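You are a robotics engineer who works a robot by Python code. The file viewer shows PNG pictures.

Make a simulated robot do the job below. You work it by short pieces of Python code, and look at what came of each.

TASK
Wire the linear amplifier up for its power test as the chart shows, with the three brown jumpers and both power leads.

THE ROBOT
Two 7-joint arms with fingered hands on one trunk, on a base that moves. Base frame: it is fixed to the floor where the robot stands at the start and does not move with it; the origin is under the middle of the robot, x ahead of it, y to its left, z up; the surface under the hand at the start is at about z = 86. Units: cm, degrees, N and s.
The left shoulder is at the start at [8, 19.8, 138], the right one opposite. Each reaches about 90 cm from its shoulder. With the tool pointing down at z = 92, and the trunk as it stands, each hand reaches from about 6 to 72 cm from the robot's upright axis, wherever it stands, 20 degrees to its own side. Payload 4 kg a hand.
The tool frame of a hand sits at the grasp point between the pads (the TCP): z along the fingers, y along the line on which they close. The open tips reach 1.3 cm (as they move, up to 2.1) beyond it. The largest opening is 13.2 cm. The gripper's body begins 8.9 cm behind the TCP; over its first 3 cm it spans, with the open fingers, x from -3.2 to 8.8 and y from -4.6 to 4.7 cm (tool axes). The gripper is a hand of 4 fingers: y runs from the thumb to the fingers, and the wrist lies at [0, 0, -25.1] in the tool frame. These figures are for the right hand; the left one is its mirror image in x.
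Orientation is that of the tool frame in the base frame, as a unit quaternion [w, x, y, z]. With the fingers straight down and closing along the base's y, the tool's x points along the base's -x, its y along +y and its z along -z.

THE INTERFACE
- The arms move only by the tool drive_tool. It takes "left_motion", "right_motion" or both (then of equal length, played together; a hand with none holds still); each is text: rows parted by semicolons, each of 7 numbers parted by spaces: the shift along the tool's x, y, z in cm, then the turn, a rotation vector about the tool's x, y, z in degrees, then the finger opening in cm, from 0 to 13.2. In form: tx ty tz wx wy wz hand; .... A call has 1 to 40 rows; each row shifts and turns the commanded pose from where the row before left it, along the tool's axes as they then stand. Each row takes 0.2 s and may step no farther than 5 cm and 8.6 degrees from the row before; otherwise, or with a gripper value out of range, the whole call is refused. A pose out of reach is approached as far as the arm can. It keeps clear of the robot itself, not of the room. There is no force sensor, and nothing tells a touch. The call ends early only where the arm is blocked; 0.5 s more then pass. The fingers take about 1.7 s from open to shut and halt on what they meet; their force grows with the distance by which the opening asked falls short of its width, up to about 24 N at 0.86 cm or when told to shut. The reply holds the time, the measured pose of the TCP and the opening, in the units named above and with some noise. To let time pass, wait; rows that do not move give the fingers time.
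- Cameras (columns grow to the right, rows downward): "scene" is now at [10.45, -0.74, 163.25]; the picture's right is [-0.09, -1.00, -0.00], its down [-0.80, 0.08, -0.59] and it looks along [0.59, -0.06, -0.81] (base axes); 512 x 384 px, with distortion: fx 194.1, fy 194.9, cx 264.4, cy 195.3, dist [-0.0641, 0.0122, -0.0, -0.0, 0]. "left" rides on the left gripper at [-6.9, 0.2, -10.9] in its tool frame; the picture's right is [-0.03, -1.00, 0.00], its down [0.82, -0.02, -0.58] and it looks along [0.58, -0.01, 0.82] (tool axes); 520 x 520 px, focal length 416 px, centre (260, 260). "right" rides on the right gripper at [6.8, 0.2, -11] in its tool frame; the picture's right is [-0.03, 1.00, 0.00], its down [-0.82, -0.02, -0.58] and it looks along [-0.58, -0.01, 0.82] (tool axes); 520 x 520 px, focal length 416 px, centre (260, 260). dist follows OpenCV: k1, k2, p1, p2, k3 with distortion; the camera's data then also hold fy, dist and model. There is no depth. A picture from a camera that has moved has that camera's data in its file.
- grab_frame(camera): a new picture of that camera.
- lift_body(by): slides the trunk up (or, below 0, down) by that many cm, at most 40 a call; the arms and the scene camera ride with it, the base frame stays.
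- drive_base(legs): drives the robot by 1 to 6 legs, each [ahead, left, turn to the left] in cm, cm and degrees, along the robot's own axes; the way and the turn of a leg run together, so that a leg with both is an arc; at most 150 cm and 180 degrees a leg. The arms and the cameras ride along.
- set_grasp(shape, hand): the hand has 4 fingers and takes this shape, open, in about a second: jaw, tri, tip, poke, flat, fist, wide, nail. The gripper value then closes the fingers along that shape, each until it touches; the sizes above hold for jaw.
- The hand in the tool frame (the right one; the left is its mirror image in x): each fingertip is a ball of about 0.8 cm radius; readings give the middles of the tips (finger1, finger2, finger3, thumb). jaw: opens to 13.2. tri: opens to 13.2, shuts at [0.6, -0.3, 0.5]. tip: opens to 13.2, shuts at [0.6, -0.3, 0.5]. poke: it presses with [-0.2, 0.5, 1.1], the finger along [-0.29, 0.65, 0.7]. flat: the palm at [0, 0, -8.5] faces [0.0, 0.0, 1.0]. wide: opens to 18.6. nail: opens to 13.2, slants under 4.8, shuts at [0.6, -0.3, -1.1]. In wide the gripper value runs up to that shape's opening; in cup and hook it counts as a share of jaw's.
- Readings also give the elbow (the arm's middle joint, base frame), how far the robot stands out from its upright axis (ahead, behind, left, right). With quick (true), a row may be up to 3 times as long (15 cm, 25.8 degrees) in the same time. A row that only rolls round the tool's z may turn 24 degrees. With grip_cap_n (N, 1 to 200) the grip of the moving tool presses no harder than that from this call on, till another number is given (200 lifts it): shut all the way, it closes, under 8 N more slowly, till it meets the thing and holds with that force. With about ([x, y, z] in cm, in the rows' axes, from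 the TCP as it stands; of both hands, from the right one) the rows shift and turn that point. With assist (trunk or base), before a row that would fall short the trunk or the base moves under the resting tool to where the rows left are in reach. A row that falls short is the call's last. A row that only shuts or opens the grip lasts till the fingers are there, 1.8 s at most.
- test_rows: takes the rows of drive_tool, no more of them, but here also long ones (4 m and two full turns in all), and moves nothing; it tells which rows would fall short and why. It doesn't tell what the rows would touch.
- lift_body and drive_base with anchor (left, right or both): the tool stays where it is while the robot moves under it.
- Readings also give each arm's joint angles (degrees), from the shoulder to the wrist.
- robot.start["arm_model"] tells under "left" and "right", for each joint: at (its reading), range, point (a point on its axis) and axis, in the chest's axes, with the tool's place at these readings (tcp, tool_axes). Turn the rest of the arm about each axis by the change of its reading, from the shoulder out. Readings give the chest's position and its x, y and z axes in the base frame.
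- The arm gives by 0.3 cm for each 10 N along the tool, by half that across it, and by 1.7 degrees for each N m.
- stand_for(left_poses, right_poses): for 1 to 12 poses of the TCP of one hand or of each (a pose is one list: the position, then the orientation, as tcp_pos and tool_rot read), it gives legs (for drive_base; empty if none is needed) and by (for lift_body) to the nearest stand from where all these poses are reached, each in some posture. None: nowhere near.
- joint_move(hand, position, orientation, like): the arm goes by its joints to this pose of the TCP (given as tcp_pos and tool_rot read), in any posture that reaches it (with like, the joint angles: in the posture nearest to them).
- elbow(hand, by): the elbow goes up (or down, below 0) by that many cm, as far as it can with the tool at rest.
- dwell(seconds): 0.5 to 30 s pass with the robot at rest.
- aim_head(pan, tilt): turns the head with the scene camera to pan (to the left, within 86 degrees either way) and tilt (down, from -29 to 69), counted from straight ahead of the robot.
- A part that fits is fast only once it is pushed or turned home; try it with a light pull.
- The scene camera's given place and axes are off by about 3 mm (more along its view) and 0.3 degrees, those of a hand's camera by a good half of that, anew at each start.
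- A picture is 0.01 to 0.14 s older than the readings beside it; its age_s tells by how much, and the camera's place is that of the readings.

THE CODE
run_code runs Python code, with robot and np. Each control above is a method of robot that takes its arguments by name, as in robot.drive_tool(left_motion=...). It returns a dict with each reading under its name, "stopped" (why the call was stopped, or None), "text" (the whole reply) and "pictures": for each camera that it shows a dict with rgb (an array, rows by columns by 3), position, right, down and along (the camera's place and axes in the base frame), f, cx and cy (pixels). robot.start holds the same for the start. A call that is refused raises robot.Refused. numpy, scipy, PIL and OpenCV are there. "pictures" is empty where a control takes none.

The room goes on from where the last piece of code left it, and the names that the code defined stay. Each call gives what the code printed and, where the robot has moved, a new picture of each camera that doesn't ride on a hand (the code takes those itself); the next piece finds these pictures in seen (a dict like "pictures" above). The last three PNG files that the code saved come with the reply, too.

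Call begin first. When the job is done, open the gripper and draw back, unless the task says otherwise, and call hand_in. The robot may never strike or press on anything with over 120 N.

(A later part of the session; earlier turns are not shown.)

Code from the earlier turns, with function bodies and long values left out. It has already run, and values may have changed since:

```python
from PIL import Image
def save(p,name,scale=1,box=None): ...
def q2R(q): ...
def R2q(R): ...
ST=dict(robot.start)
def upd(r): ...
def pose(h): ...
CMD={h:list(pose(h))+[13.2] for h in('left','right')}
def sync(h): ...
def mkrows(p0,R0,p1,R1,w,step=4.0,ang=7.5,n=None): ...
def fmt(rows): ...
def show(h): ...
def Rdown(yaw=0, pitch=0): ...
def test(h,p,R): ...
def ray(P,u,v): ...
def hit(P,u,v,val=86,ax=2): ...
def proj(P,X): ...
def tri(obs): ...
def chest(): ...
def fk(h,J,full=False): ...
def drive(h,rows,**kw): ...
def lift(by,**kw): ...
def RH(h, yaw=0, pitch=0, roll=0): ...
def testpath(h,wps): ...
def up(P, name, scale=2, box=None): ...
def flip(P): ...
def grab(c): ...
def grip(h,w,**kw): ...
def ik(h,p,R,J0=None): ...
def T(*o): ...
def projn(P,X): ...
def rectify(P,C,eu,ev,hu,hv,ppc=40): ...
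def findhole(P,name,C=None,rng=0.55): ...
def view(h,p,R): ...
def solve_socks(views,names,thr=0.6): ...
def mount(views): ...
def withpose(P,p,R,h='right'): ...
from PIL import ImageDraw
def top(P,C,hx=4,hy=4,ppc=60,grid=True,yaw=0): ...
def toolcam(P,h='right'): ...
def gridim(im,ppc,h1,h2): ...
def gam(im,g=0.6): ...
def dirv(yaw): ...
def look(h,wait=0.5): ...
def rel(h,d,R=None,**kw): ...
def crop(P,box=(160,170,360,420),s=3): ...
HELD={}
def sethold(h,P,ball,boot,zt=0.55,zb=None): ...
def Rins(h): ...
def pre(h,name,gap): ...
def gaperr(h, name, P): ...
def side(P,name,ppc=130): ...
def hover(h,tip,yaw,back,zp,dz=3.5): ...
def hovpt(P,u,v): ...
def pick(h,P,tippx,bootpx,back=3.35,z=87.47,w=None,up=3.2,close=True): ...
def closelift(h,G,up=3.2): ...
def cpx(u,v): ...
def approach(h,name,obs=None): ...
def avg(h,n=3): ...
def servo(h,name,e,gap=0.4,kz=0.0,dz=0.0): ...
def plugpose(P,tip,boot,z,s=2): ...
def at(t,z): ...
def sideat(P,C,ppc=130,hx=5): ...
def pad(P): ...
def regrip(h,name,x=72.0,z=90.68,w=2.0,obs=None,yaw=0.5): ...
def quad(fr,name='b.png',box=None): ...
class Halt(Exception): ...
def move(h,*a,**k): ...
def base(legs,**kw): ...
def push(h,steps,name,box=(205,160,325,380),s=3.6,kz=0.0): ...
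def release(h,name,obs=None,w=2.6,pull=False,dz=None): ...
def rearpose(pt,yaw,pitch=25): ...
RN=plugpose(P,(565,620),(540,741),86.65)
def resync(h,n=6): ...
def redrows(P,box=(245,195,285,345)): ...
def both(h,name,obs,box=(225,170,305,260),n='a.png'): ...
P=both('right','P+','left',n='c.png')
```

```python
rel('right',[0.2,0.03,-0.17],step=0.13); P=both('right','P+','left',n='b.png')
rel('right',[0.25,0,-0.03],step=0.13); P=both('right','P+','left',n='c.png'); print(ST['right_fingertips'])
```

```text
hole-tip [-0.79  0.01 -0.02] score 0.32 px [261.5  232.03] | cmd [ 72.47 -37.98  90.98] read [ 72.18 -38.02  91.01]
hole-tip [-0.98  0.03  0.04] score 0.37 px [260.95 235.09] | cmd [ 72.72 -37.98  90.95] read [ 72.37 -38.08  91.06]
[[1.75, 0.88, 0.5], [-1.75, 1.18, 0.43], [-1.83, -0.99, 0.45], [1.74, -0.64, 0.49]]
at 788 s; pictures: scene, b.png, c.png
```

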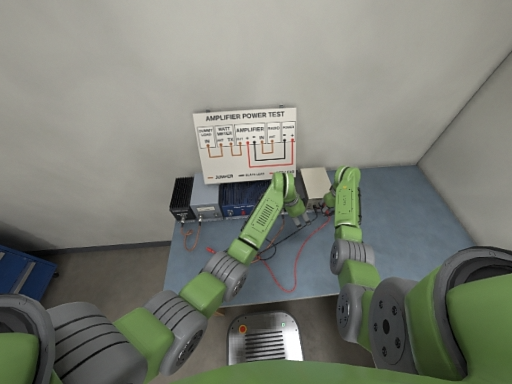

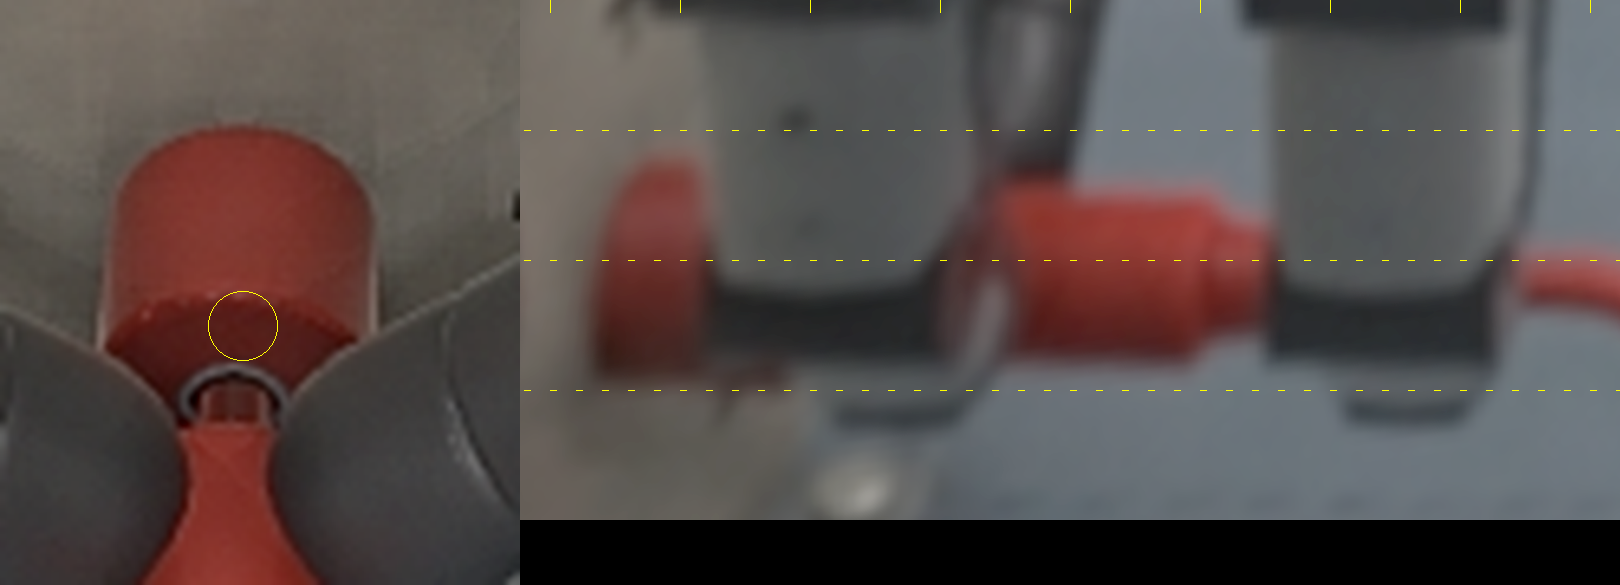

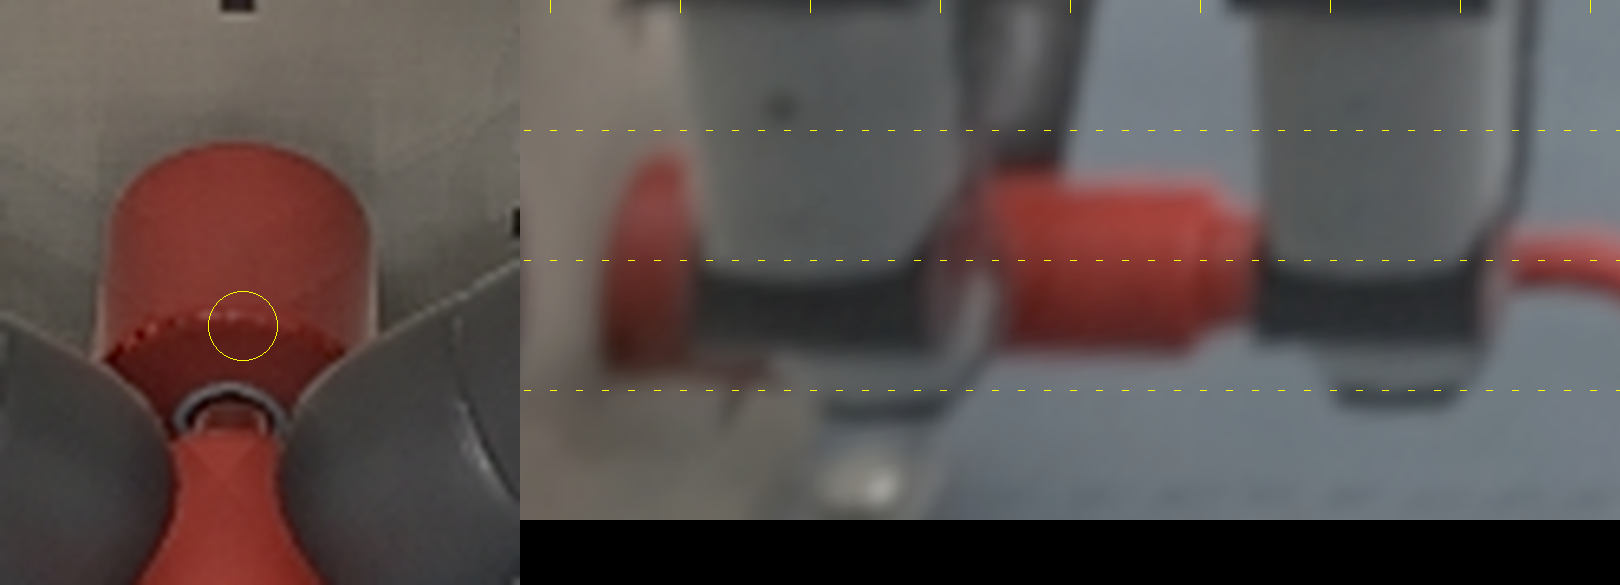

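```python
Q=regrip('right','P+',x=72.0,z=90.68,obs='left')
Image.fromarray(side(avg('left'),'P+')).save('b.png')
```

```text
[ 71.84 -37.9   90.56]
at 793 s; pictures: scene, a.png, b.png
```

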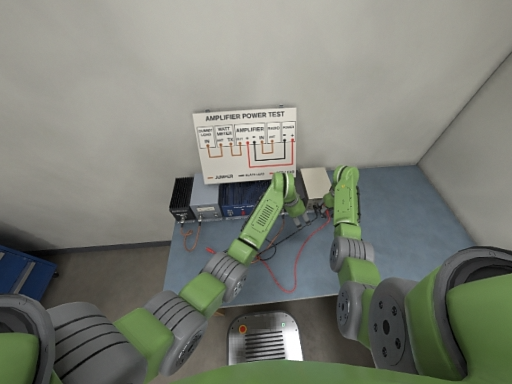

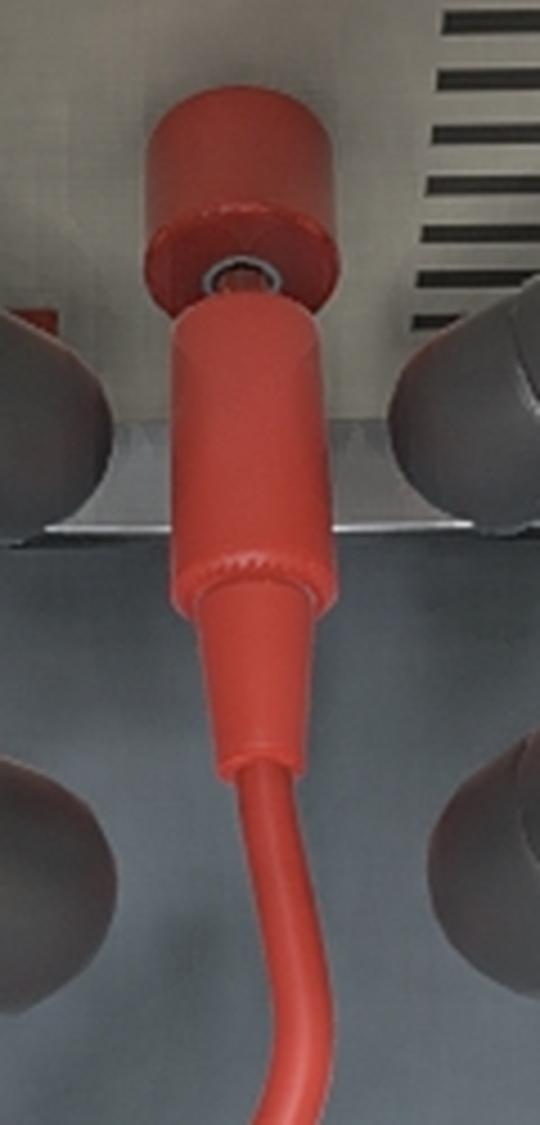

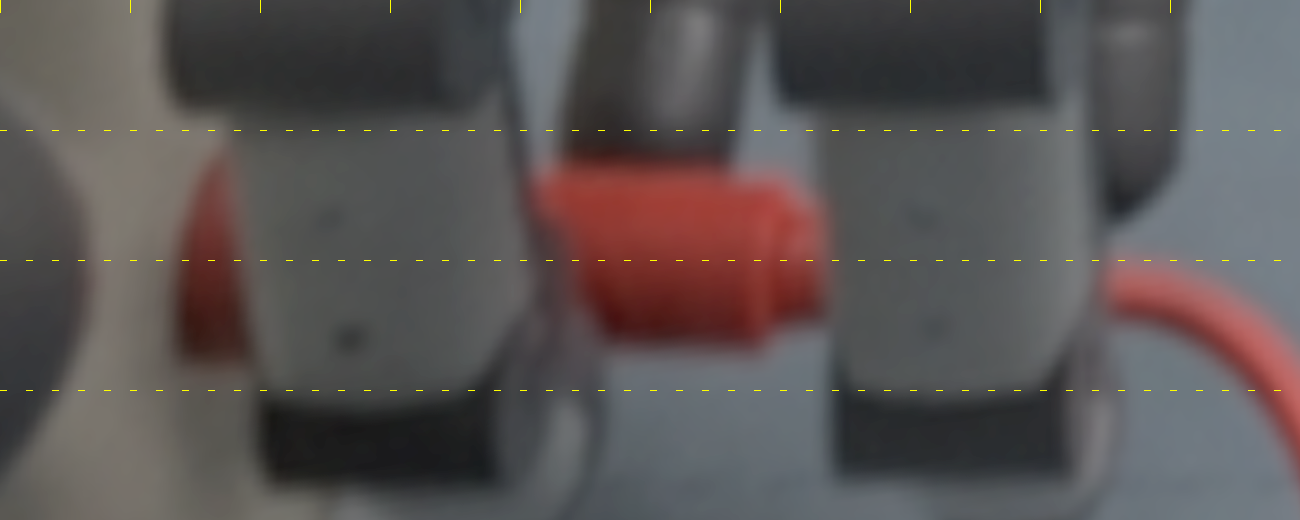

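```python
rel('right',[0.1,0,0.05],step=0.2)
grip('right',0,grip_cap_n=7); grip('right',0,grip_cap_n=200); print(ST['right_fingertips'])
PP=push('right',[0.35,0.35,0.3],'P+',kz=0.0)
Image.fromarray(side(avg('left'),'P+')).save('b.png')
```

```text
[[1.78, 0.49, 0.56], [-1.8, 1.07, 0.45], [-1.85, -0.98, 0.56], [1.8, -0.71, 0.58]]
[ 72.45 -37.96  90.73] [ 72.04 -38.08  90.52] lag 0.41
[ 72.8  -37.96  90.73] [ 72.13 -38.04  90.54] lag 0.67
[ 73.1  -37.96  90.73] [ 72.48 -37.85  90.64] lag 0.62
at 801 s; pictures: scene, a.png, b.png
```

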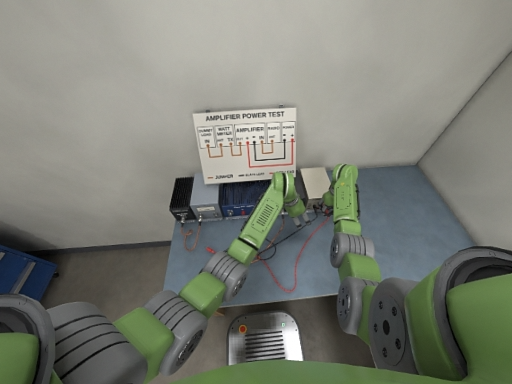

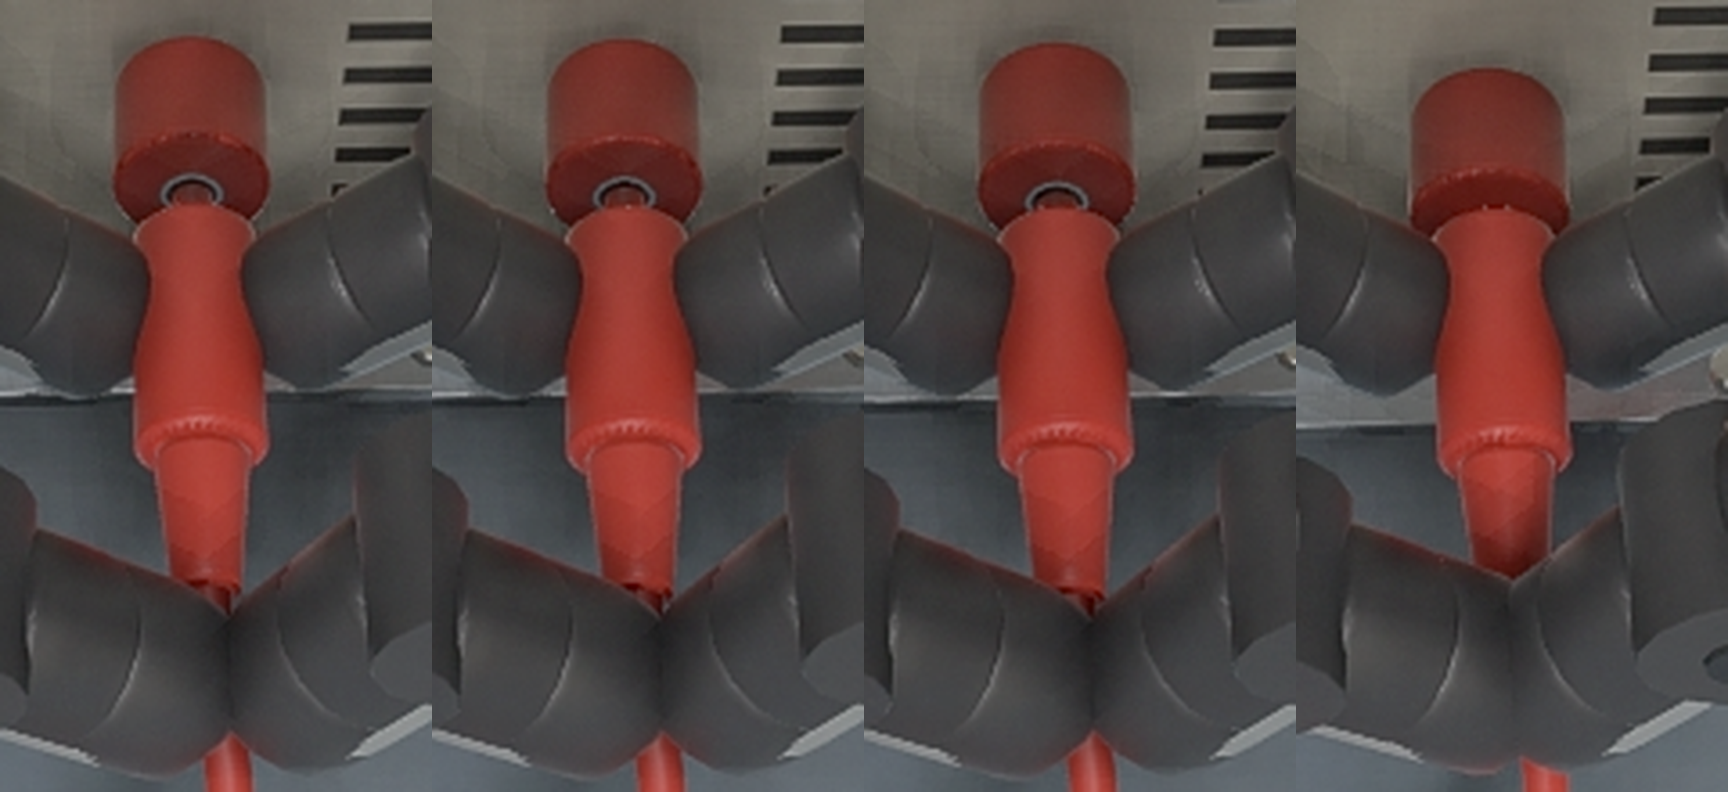

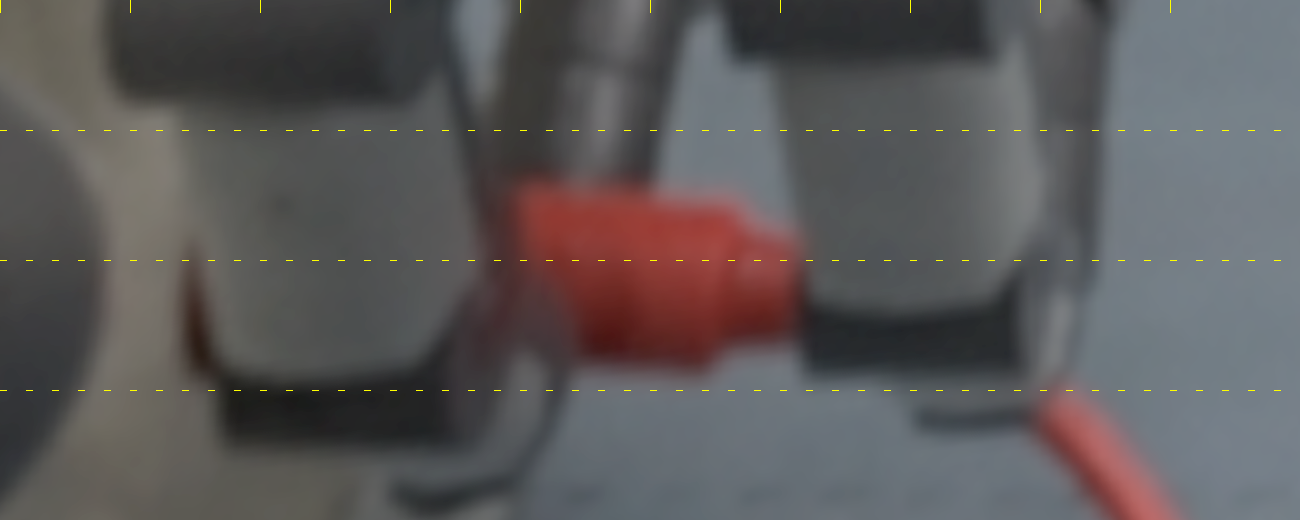

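```python
rel('right',[0,0,0.2],step=0.1)
PP=push('right',[0.2,0.2],'P+',kz=0.1)
Image.fromarray(side(avg('left'),'P+')).save('b.png')
```

```text
err [-0.63 -0.1  -0.29] 0.8
[ 73.3  -37.96  90.95] [ 72.51 -38.04  90.63] lag 0.79
[ 73.5  -37.96  90.97] [ 72.54 -37.97  90.62] lag 0.96
at 806 s; pictures: scene, a.png, b.png
```

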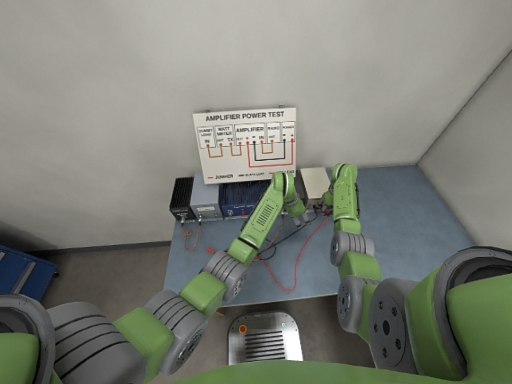

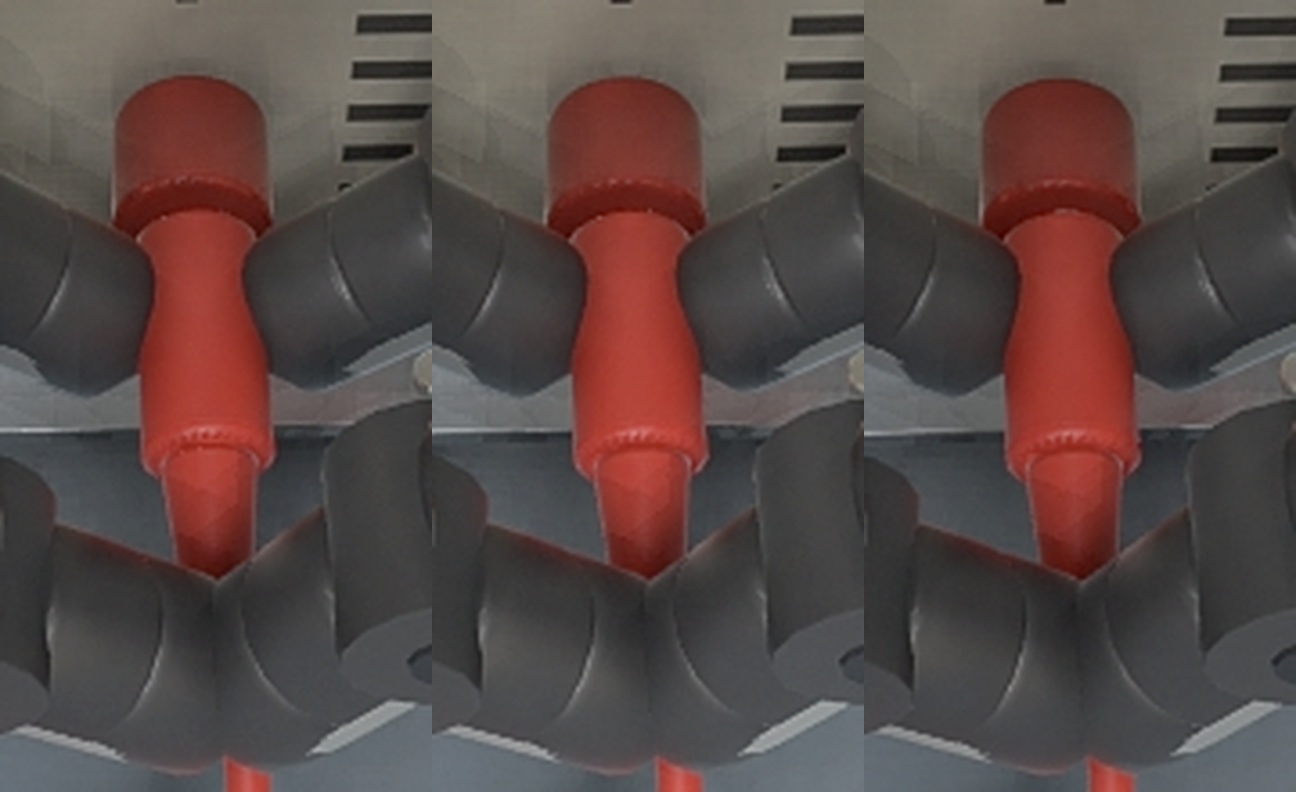

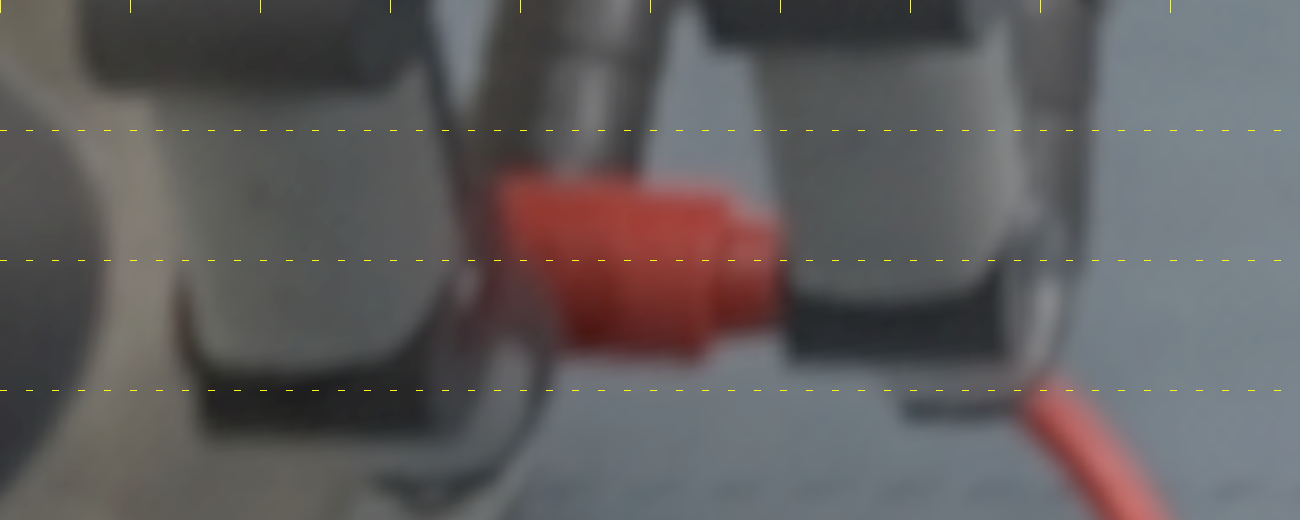

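```python
r=release('right','P+',None,w=2.0,pull=False,dz=-0.15)
rel('right',[-2,0,2],step=1); S=avg('left')
Image.fromarray(np.vstack([side(S,'P+'),side(S,'P-')])).save('b.png')
move('right',[70,-35.4,97],RH('right',0),w=9,step=1.5); P=look('right'); Image.fromarray(crop(P,(160,190,370,390),5)).save('c.png')
```

```text
at 815 s; pictures: scene, a.png, b.png, c.png
```

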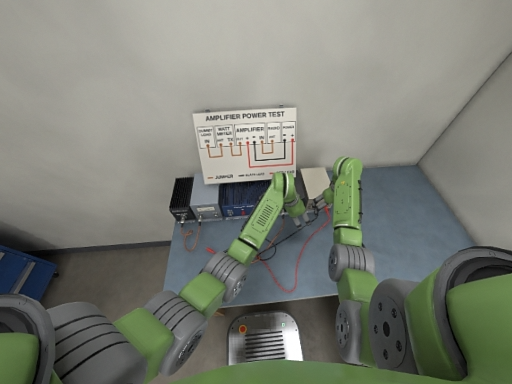

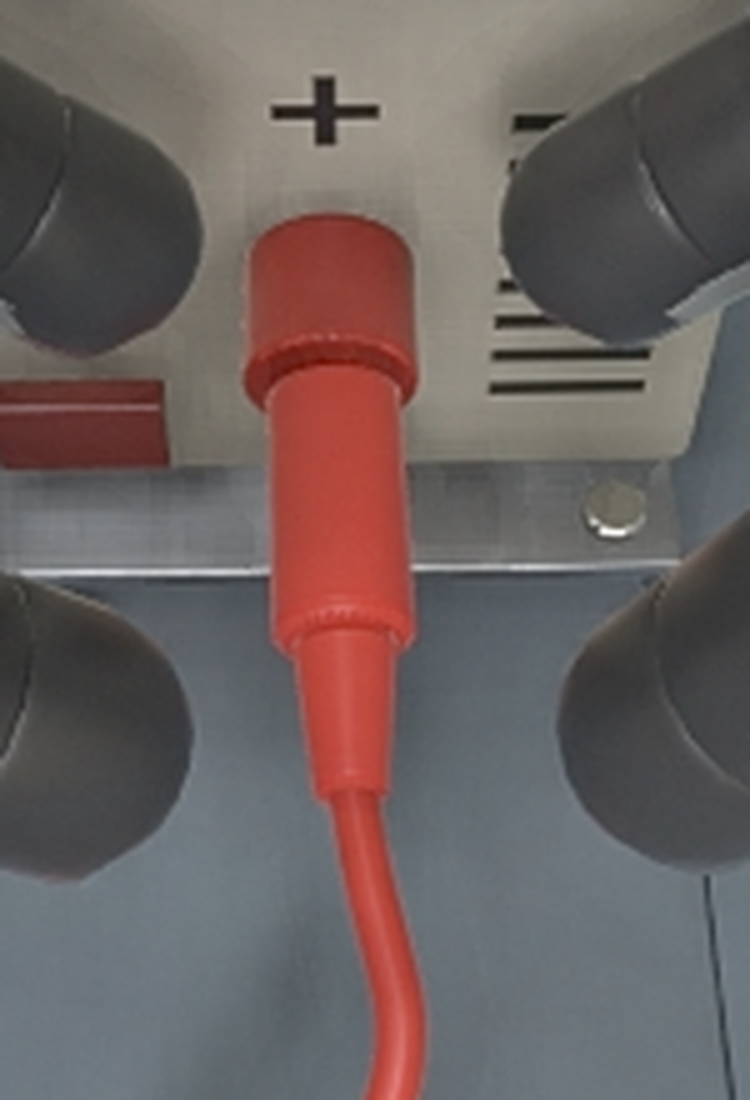

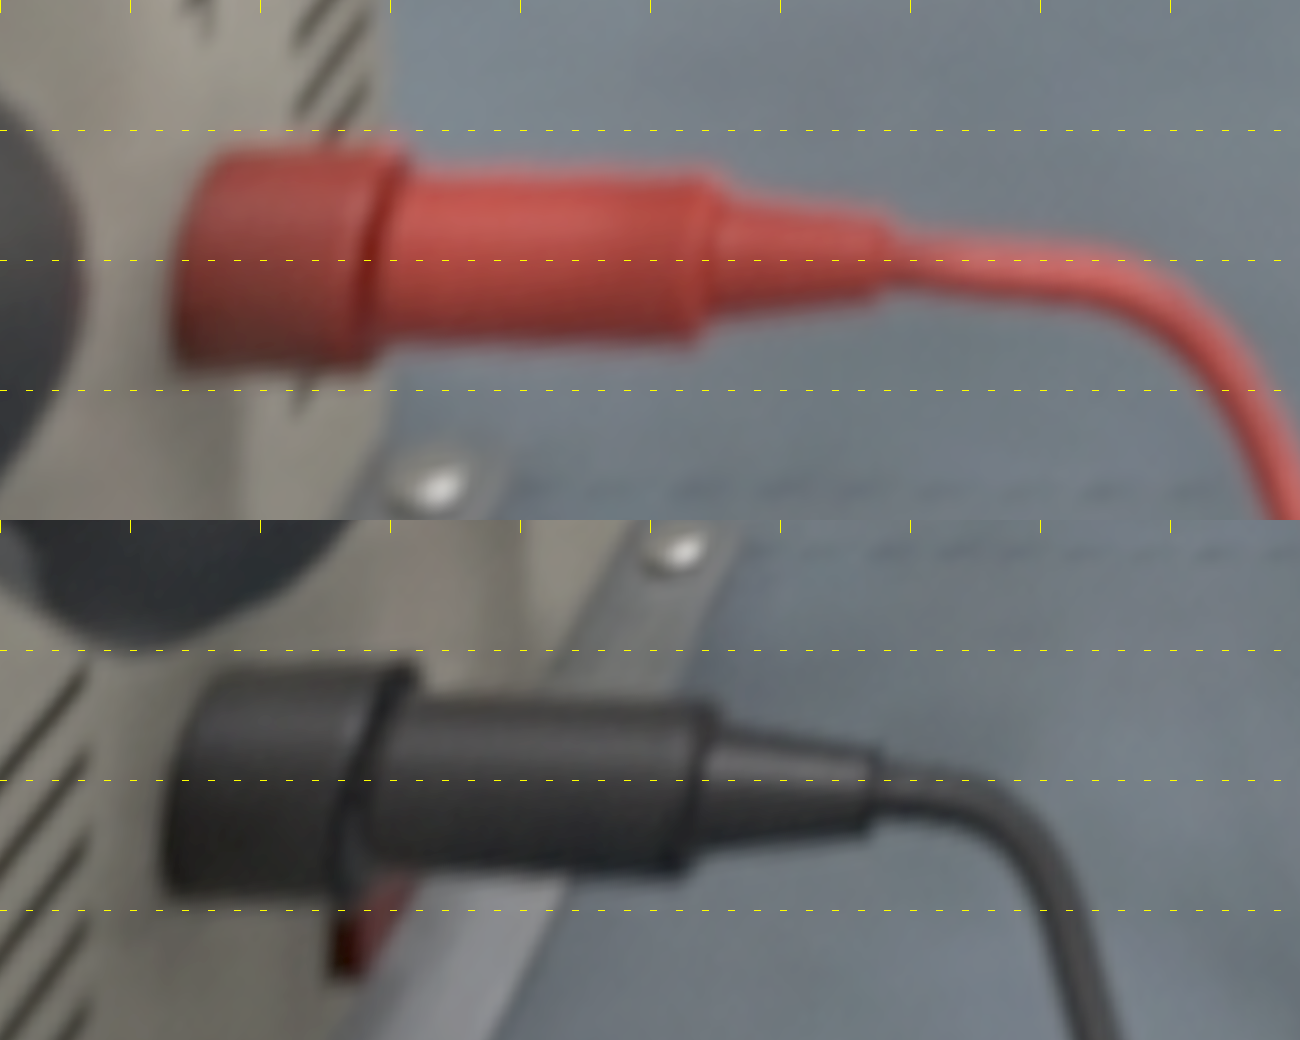

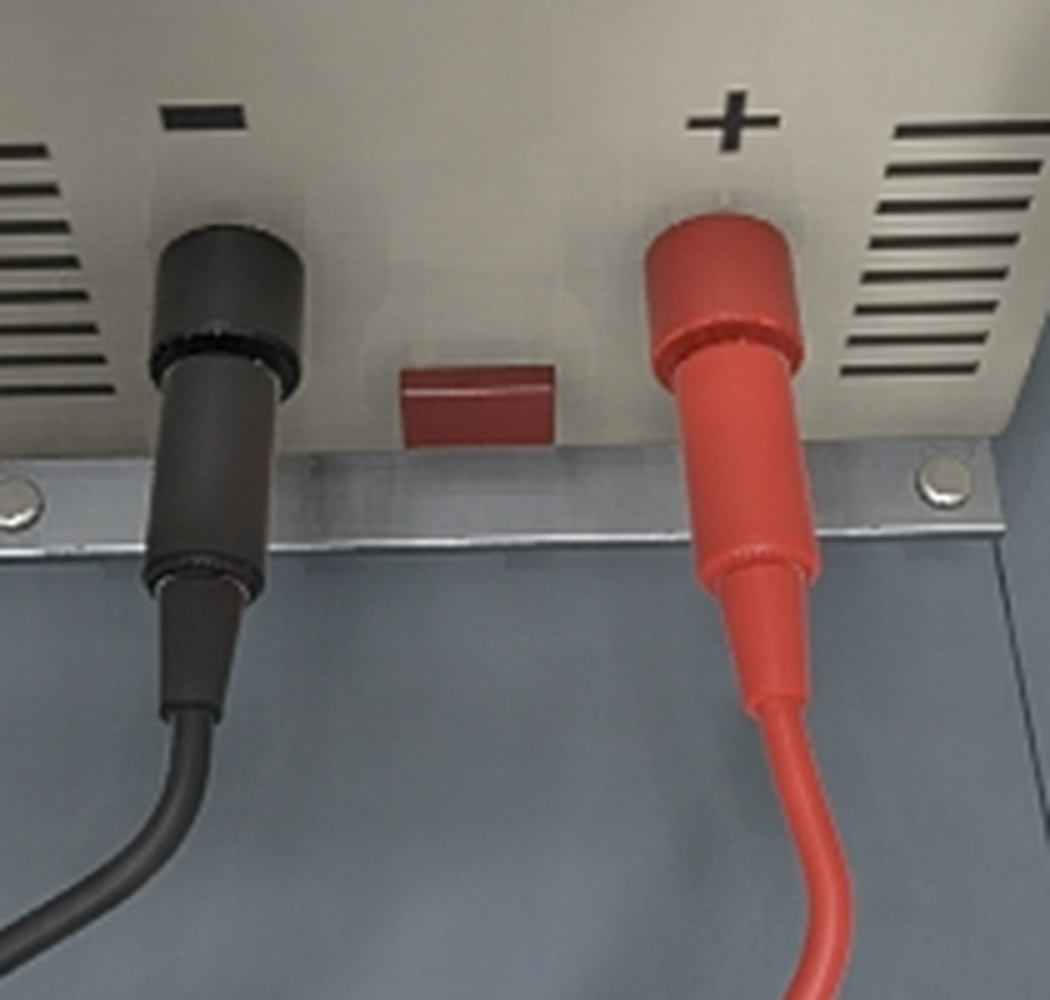

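```python
move('left',[64,-10,103],RH('left',-75,18),step=3)
move('left',[62,20,103],RH('left',-40,10),step=3.5)
move('left',[64,38,101],RH('left',0),step=3.5)
move('right',[62,-30,103],RH('right',10),step=3)
move('right',[55,-5,104],RH('right',55,-3),w=9,step=3.5)
P=look('right'); save(P,'a.png',2)
```

```text
at 825 s; pictures: scene, a.png
```

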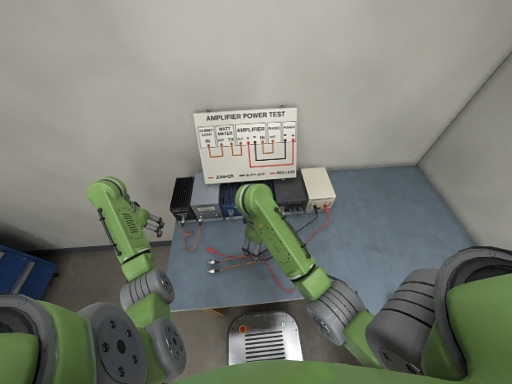

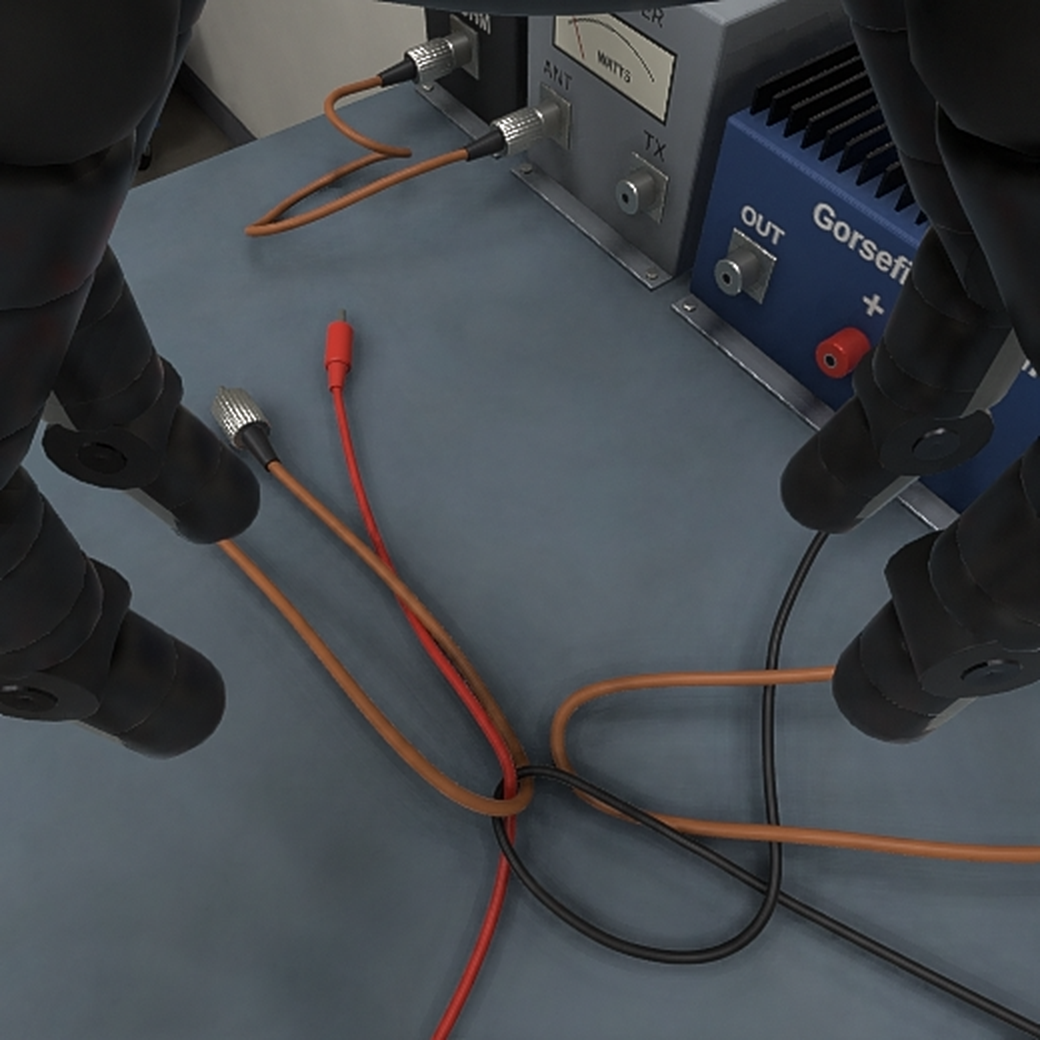

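```python
move('right',[59,12,97],RH('right',56.2),w=2.0,step=3)
Q=look('right'); CMD['right'][0]=Q['tcp'][0].copy()
P=hover('right',RN[0],RN[1],3.6,86.65)
```

```text
read-cmd [ 0.34 -0.03 -0.06] 1.96
at 830 s; pictures: scene, a.png
```

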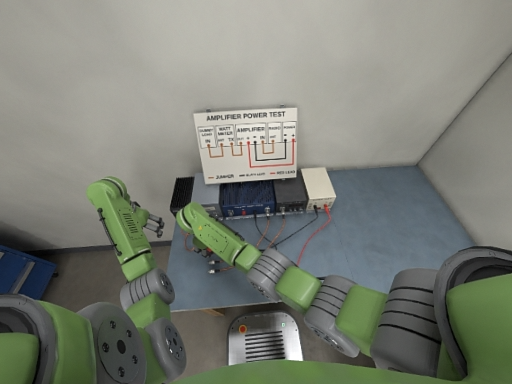

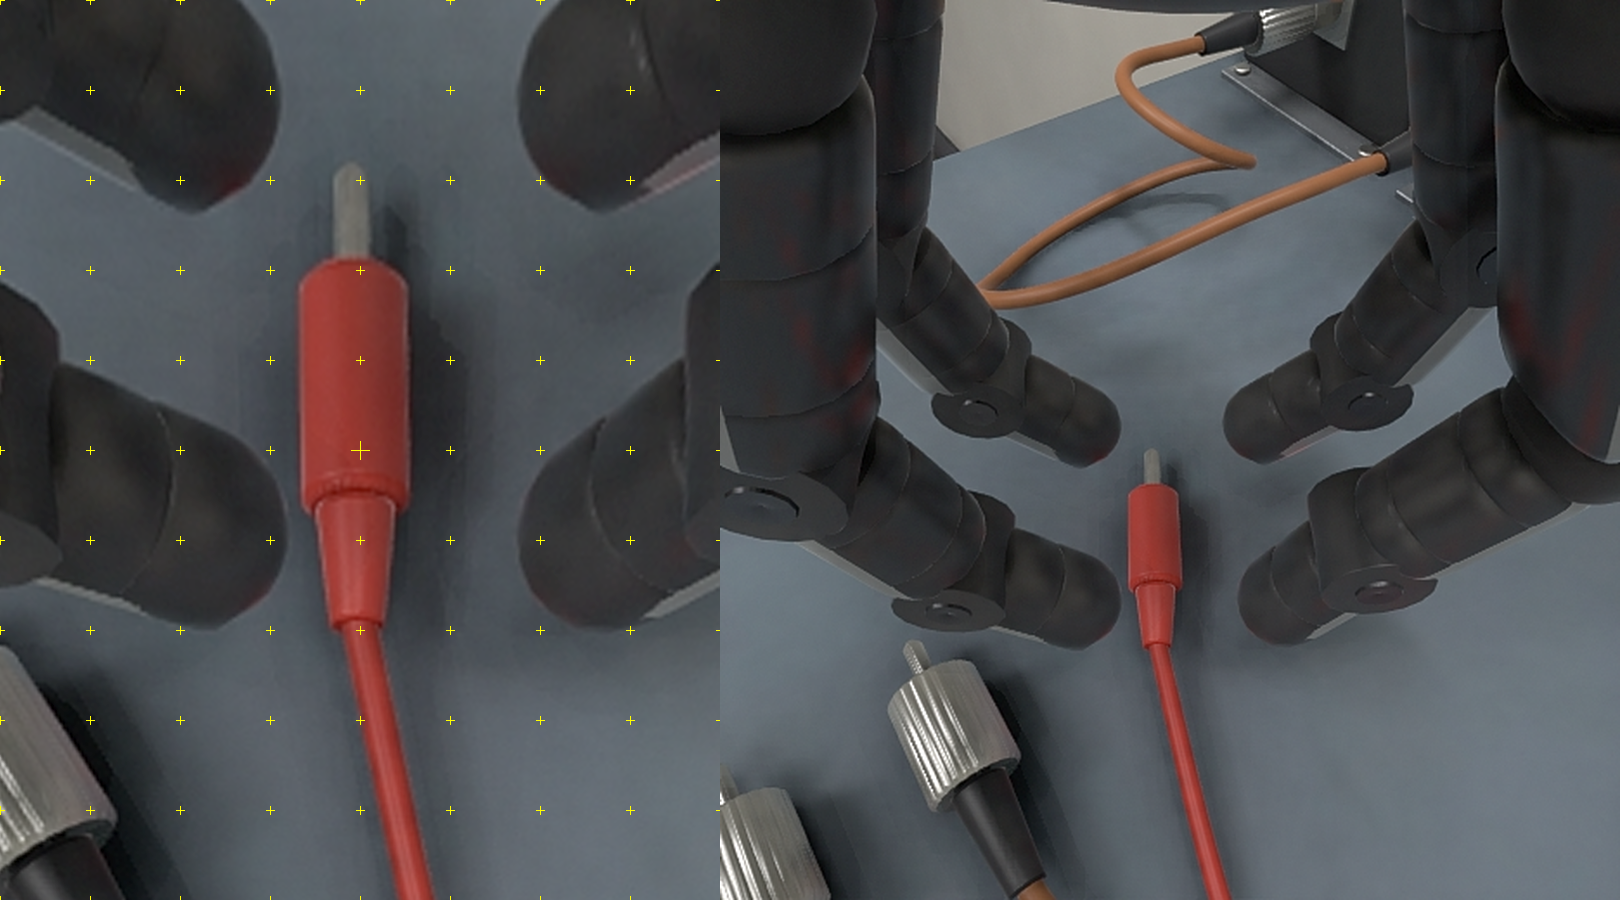

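```python
G=pick('right',P,(351,162),(357,627),back=3.6,z=87.5,w=1.7,close=False); pad(G); save(G,'c.png',1.5); print(CMD['right'][0],ST['right_fingertips'])
```

```text
tip [62.19 19.49 86.65] yaw 57.0 len 5.17
down [59.95 16.43 87.72]
[59.89 16.5  87.5 ] [[1.81, 1.61, 0.49], [-1.84, 1.69, 0.51], [-1.83, -1.51, 0.53], [1.84, -1.59, 0.46]]
at 832 s; pictures: scene, b.png, c.png
```

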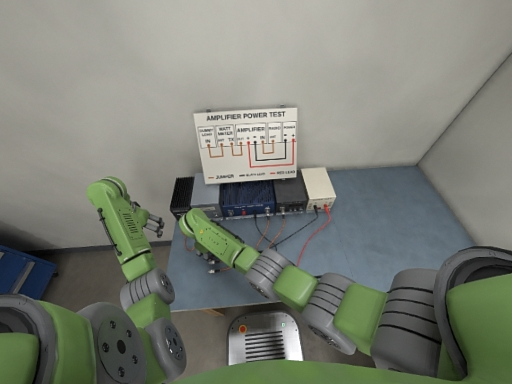

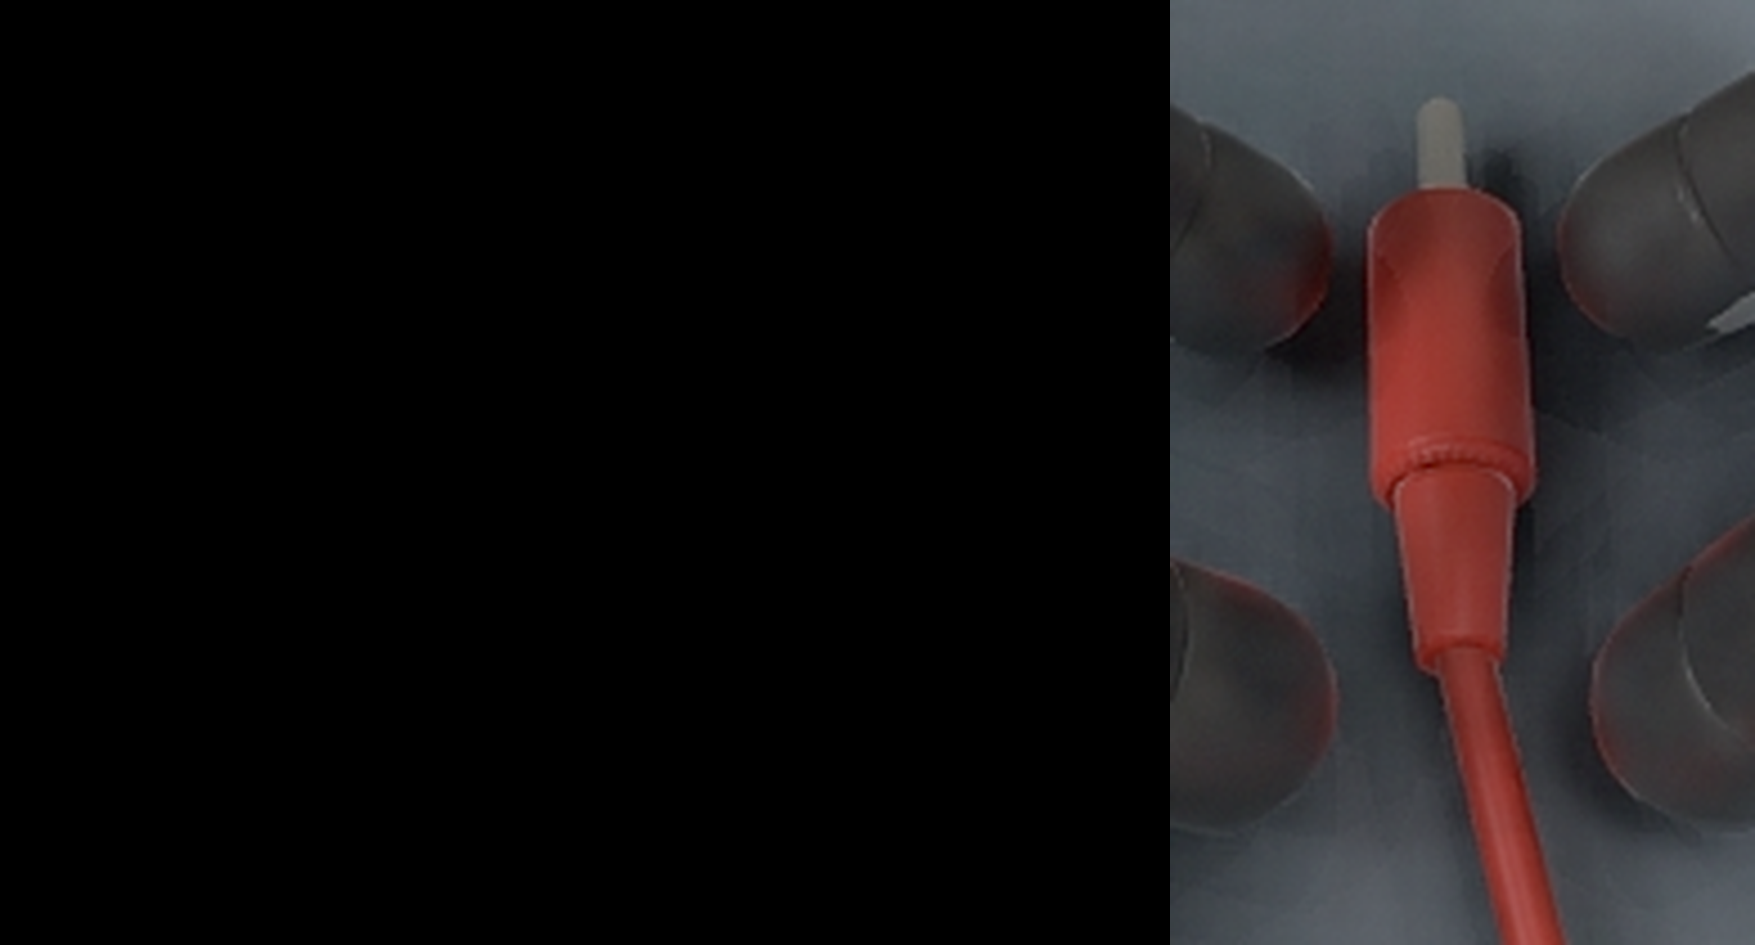

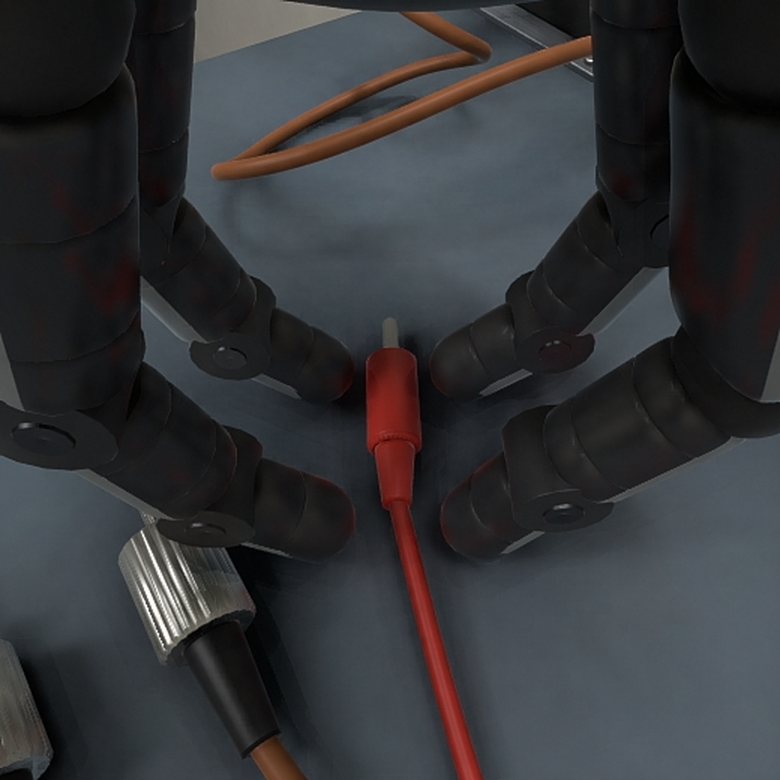

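```python
rel('right',0.18*dirv(57)+np.array([0,0,-0.05]),step=0.2); G=look('right'); print(CMD['right'][0],redrows(G),G['tcp'][0])
for i in range(3):
    rel('right',[0,0,-0.11],step=0.11); G=look('right'); print(CMD['right'][0],redrows(G),G['tcp'][0],ST['right_fingertips'])
pad(G)
```

```text
[59.99 16.65 87.45] (np.float64(233.6), np.float64(259.88), np.float64(29.07)) [60.07 16.53 87.56]
[59.99 16.65 87.34] (np.float64(232.96), np.float64(263.53), np.float64(31.03)) [59.97 16.57 87.53] [[1.81, 1.61, 0.49], [-1.84, 1.69, 0.51], [-1.83, -1.51, 0.53], [1.84, -1.59, 0.46]]
[59.99 16.65 87.23] (np.float64(232.3), np.float64(263.73), np.float64(31.34)) [59.98 16.6  87.46] [[1.81, 1.61, 0.49], [-1.79, 1.49, 0.48], [-1.83, -1.51, 0.53], [1.81, -1.63, 0.53]]
[59.99 16.65 87.12] (np.float64(233.62), np.float64(263.37), np.float64(31.38)) [59.95 16.61 87.39] [[1.81, 1.61, 0.49], [-1.79, 1.49, 0.48], [-1.86, -1.66, 0.5], [1.79, -1.69, 0.48]]
at 836 s; pictures: scene, b.png
```

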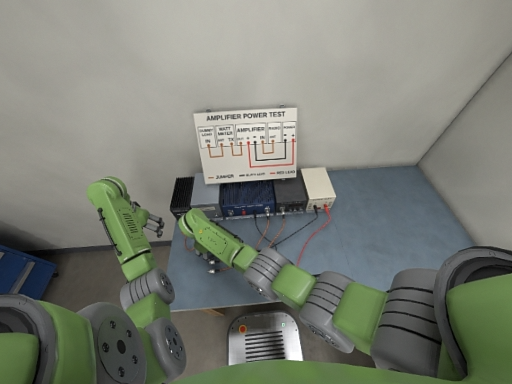

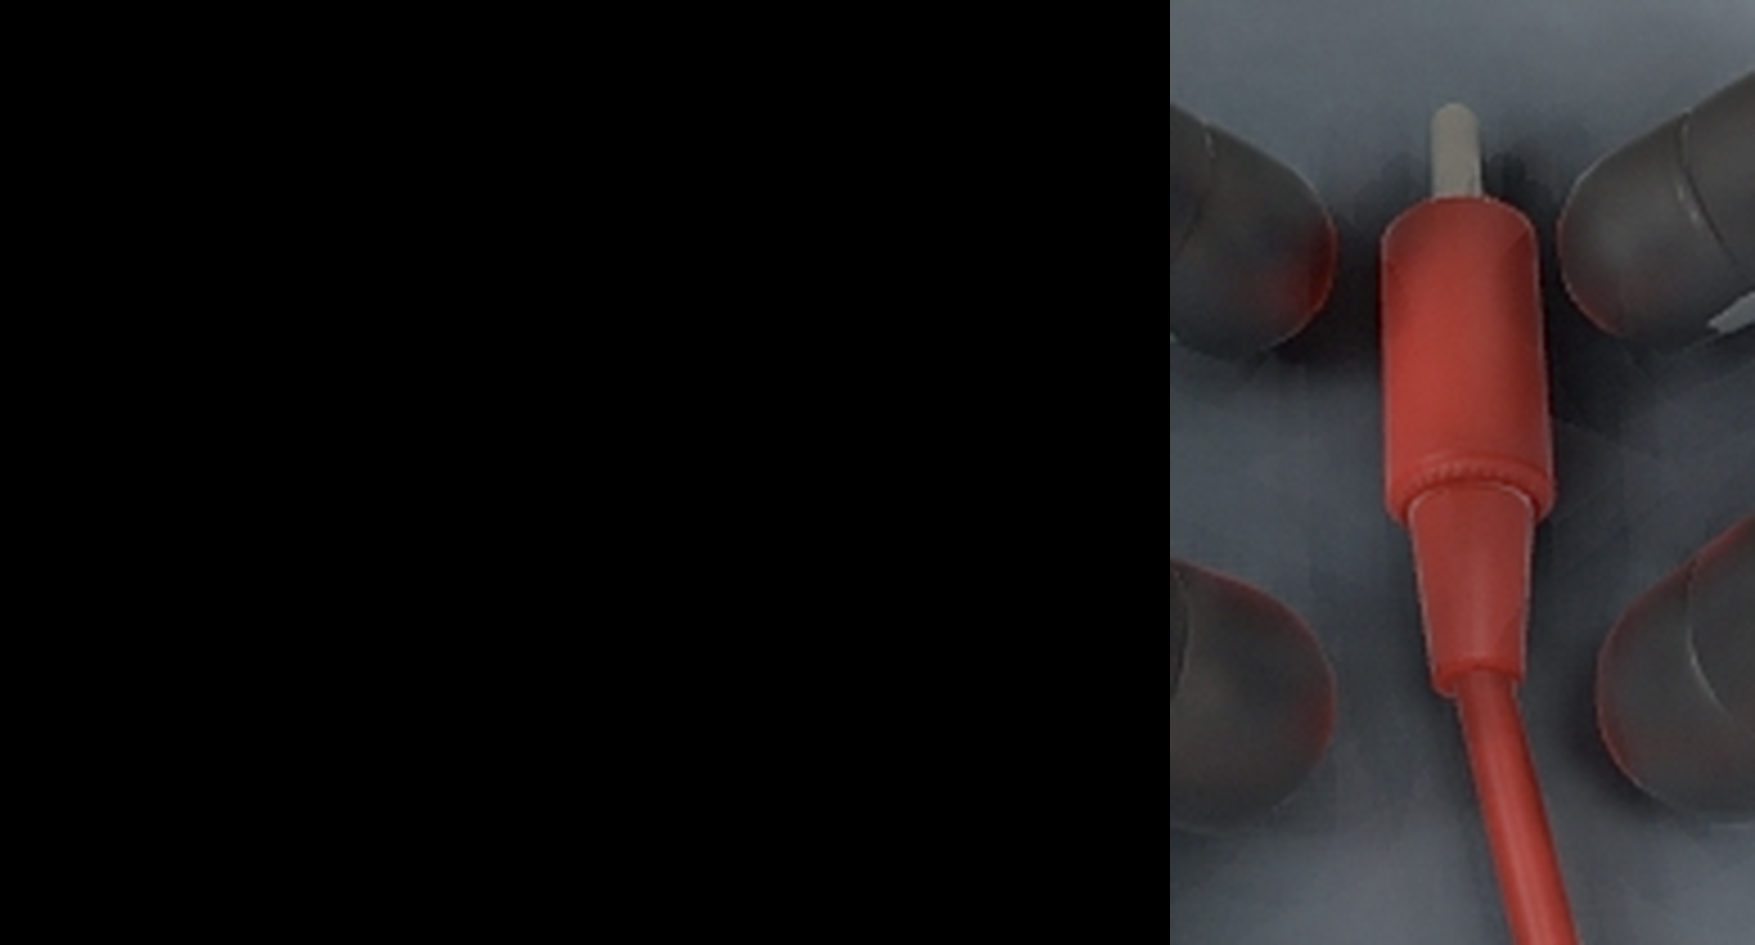

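```python
G2=closelift('right',G,3.0)
move('right',[64.5,12,91.5],RH('right',42),step=1.2); Q1=look('right')
move('right',[67.5,6,91.5],RH('right',18),step=1.2); Q2=look('right')
move('right',[68.3,1.6,91.3],RH('right',2),step=1.2); Q=look('right'); pad(Q)
Image.fromarray(np.hstack([q['rgb'] for q in (Q1,Q2,Q)])).save('c.png')
```

```text
0.01 [[1.82, 0.85, 0.49], [-1.81, 1.11, 0.59], [-1.85, -1.03, 0.65], [1.77, -0.64, 0.53]]
at 846 s; pictures: scene, a.png, b.png, c.png
```

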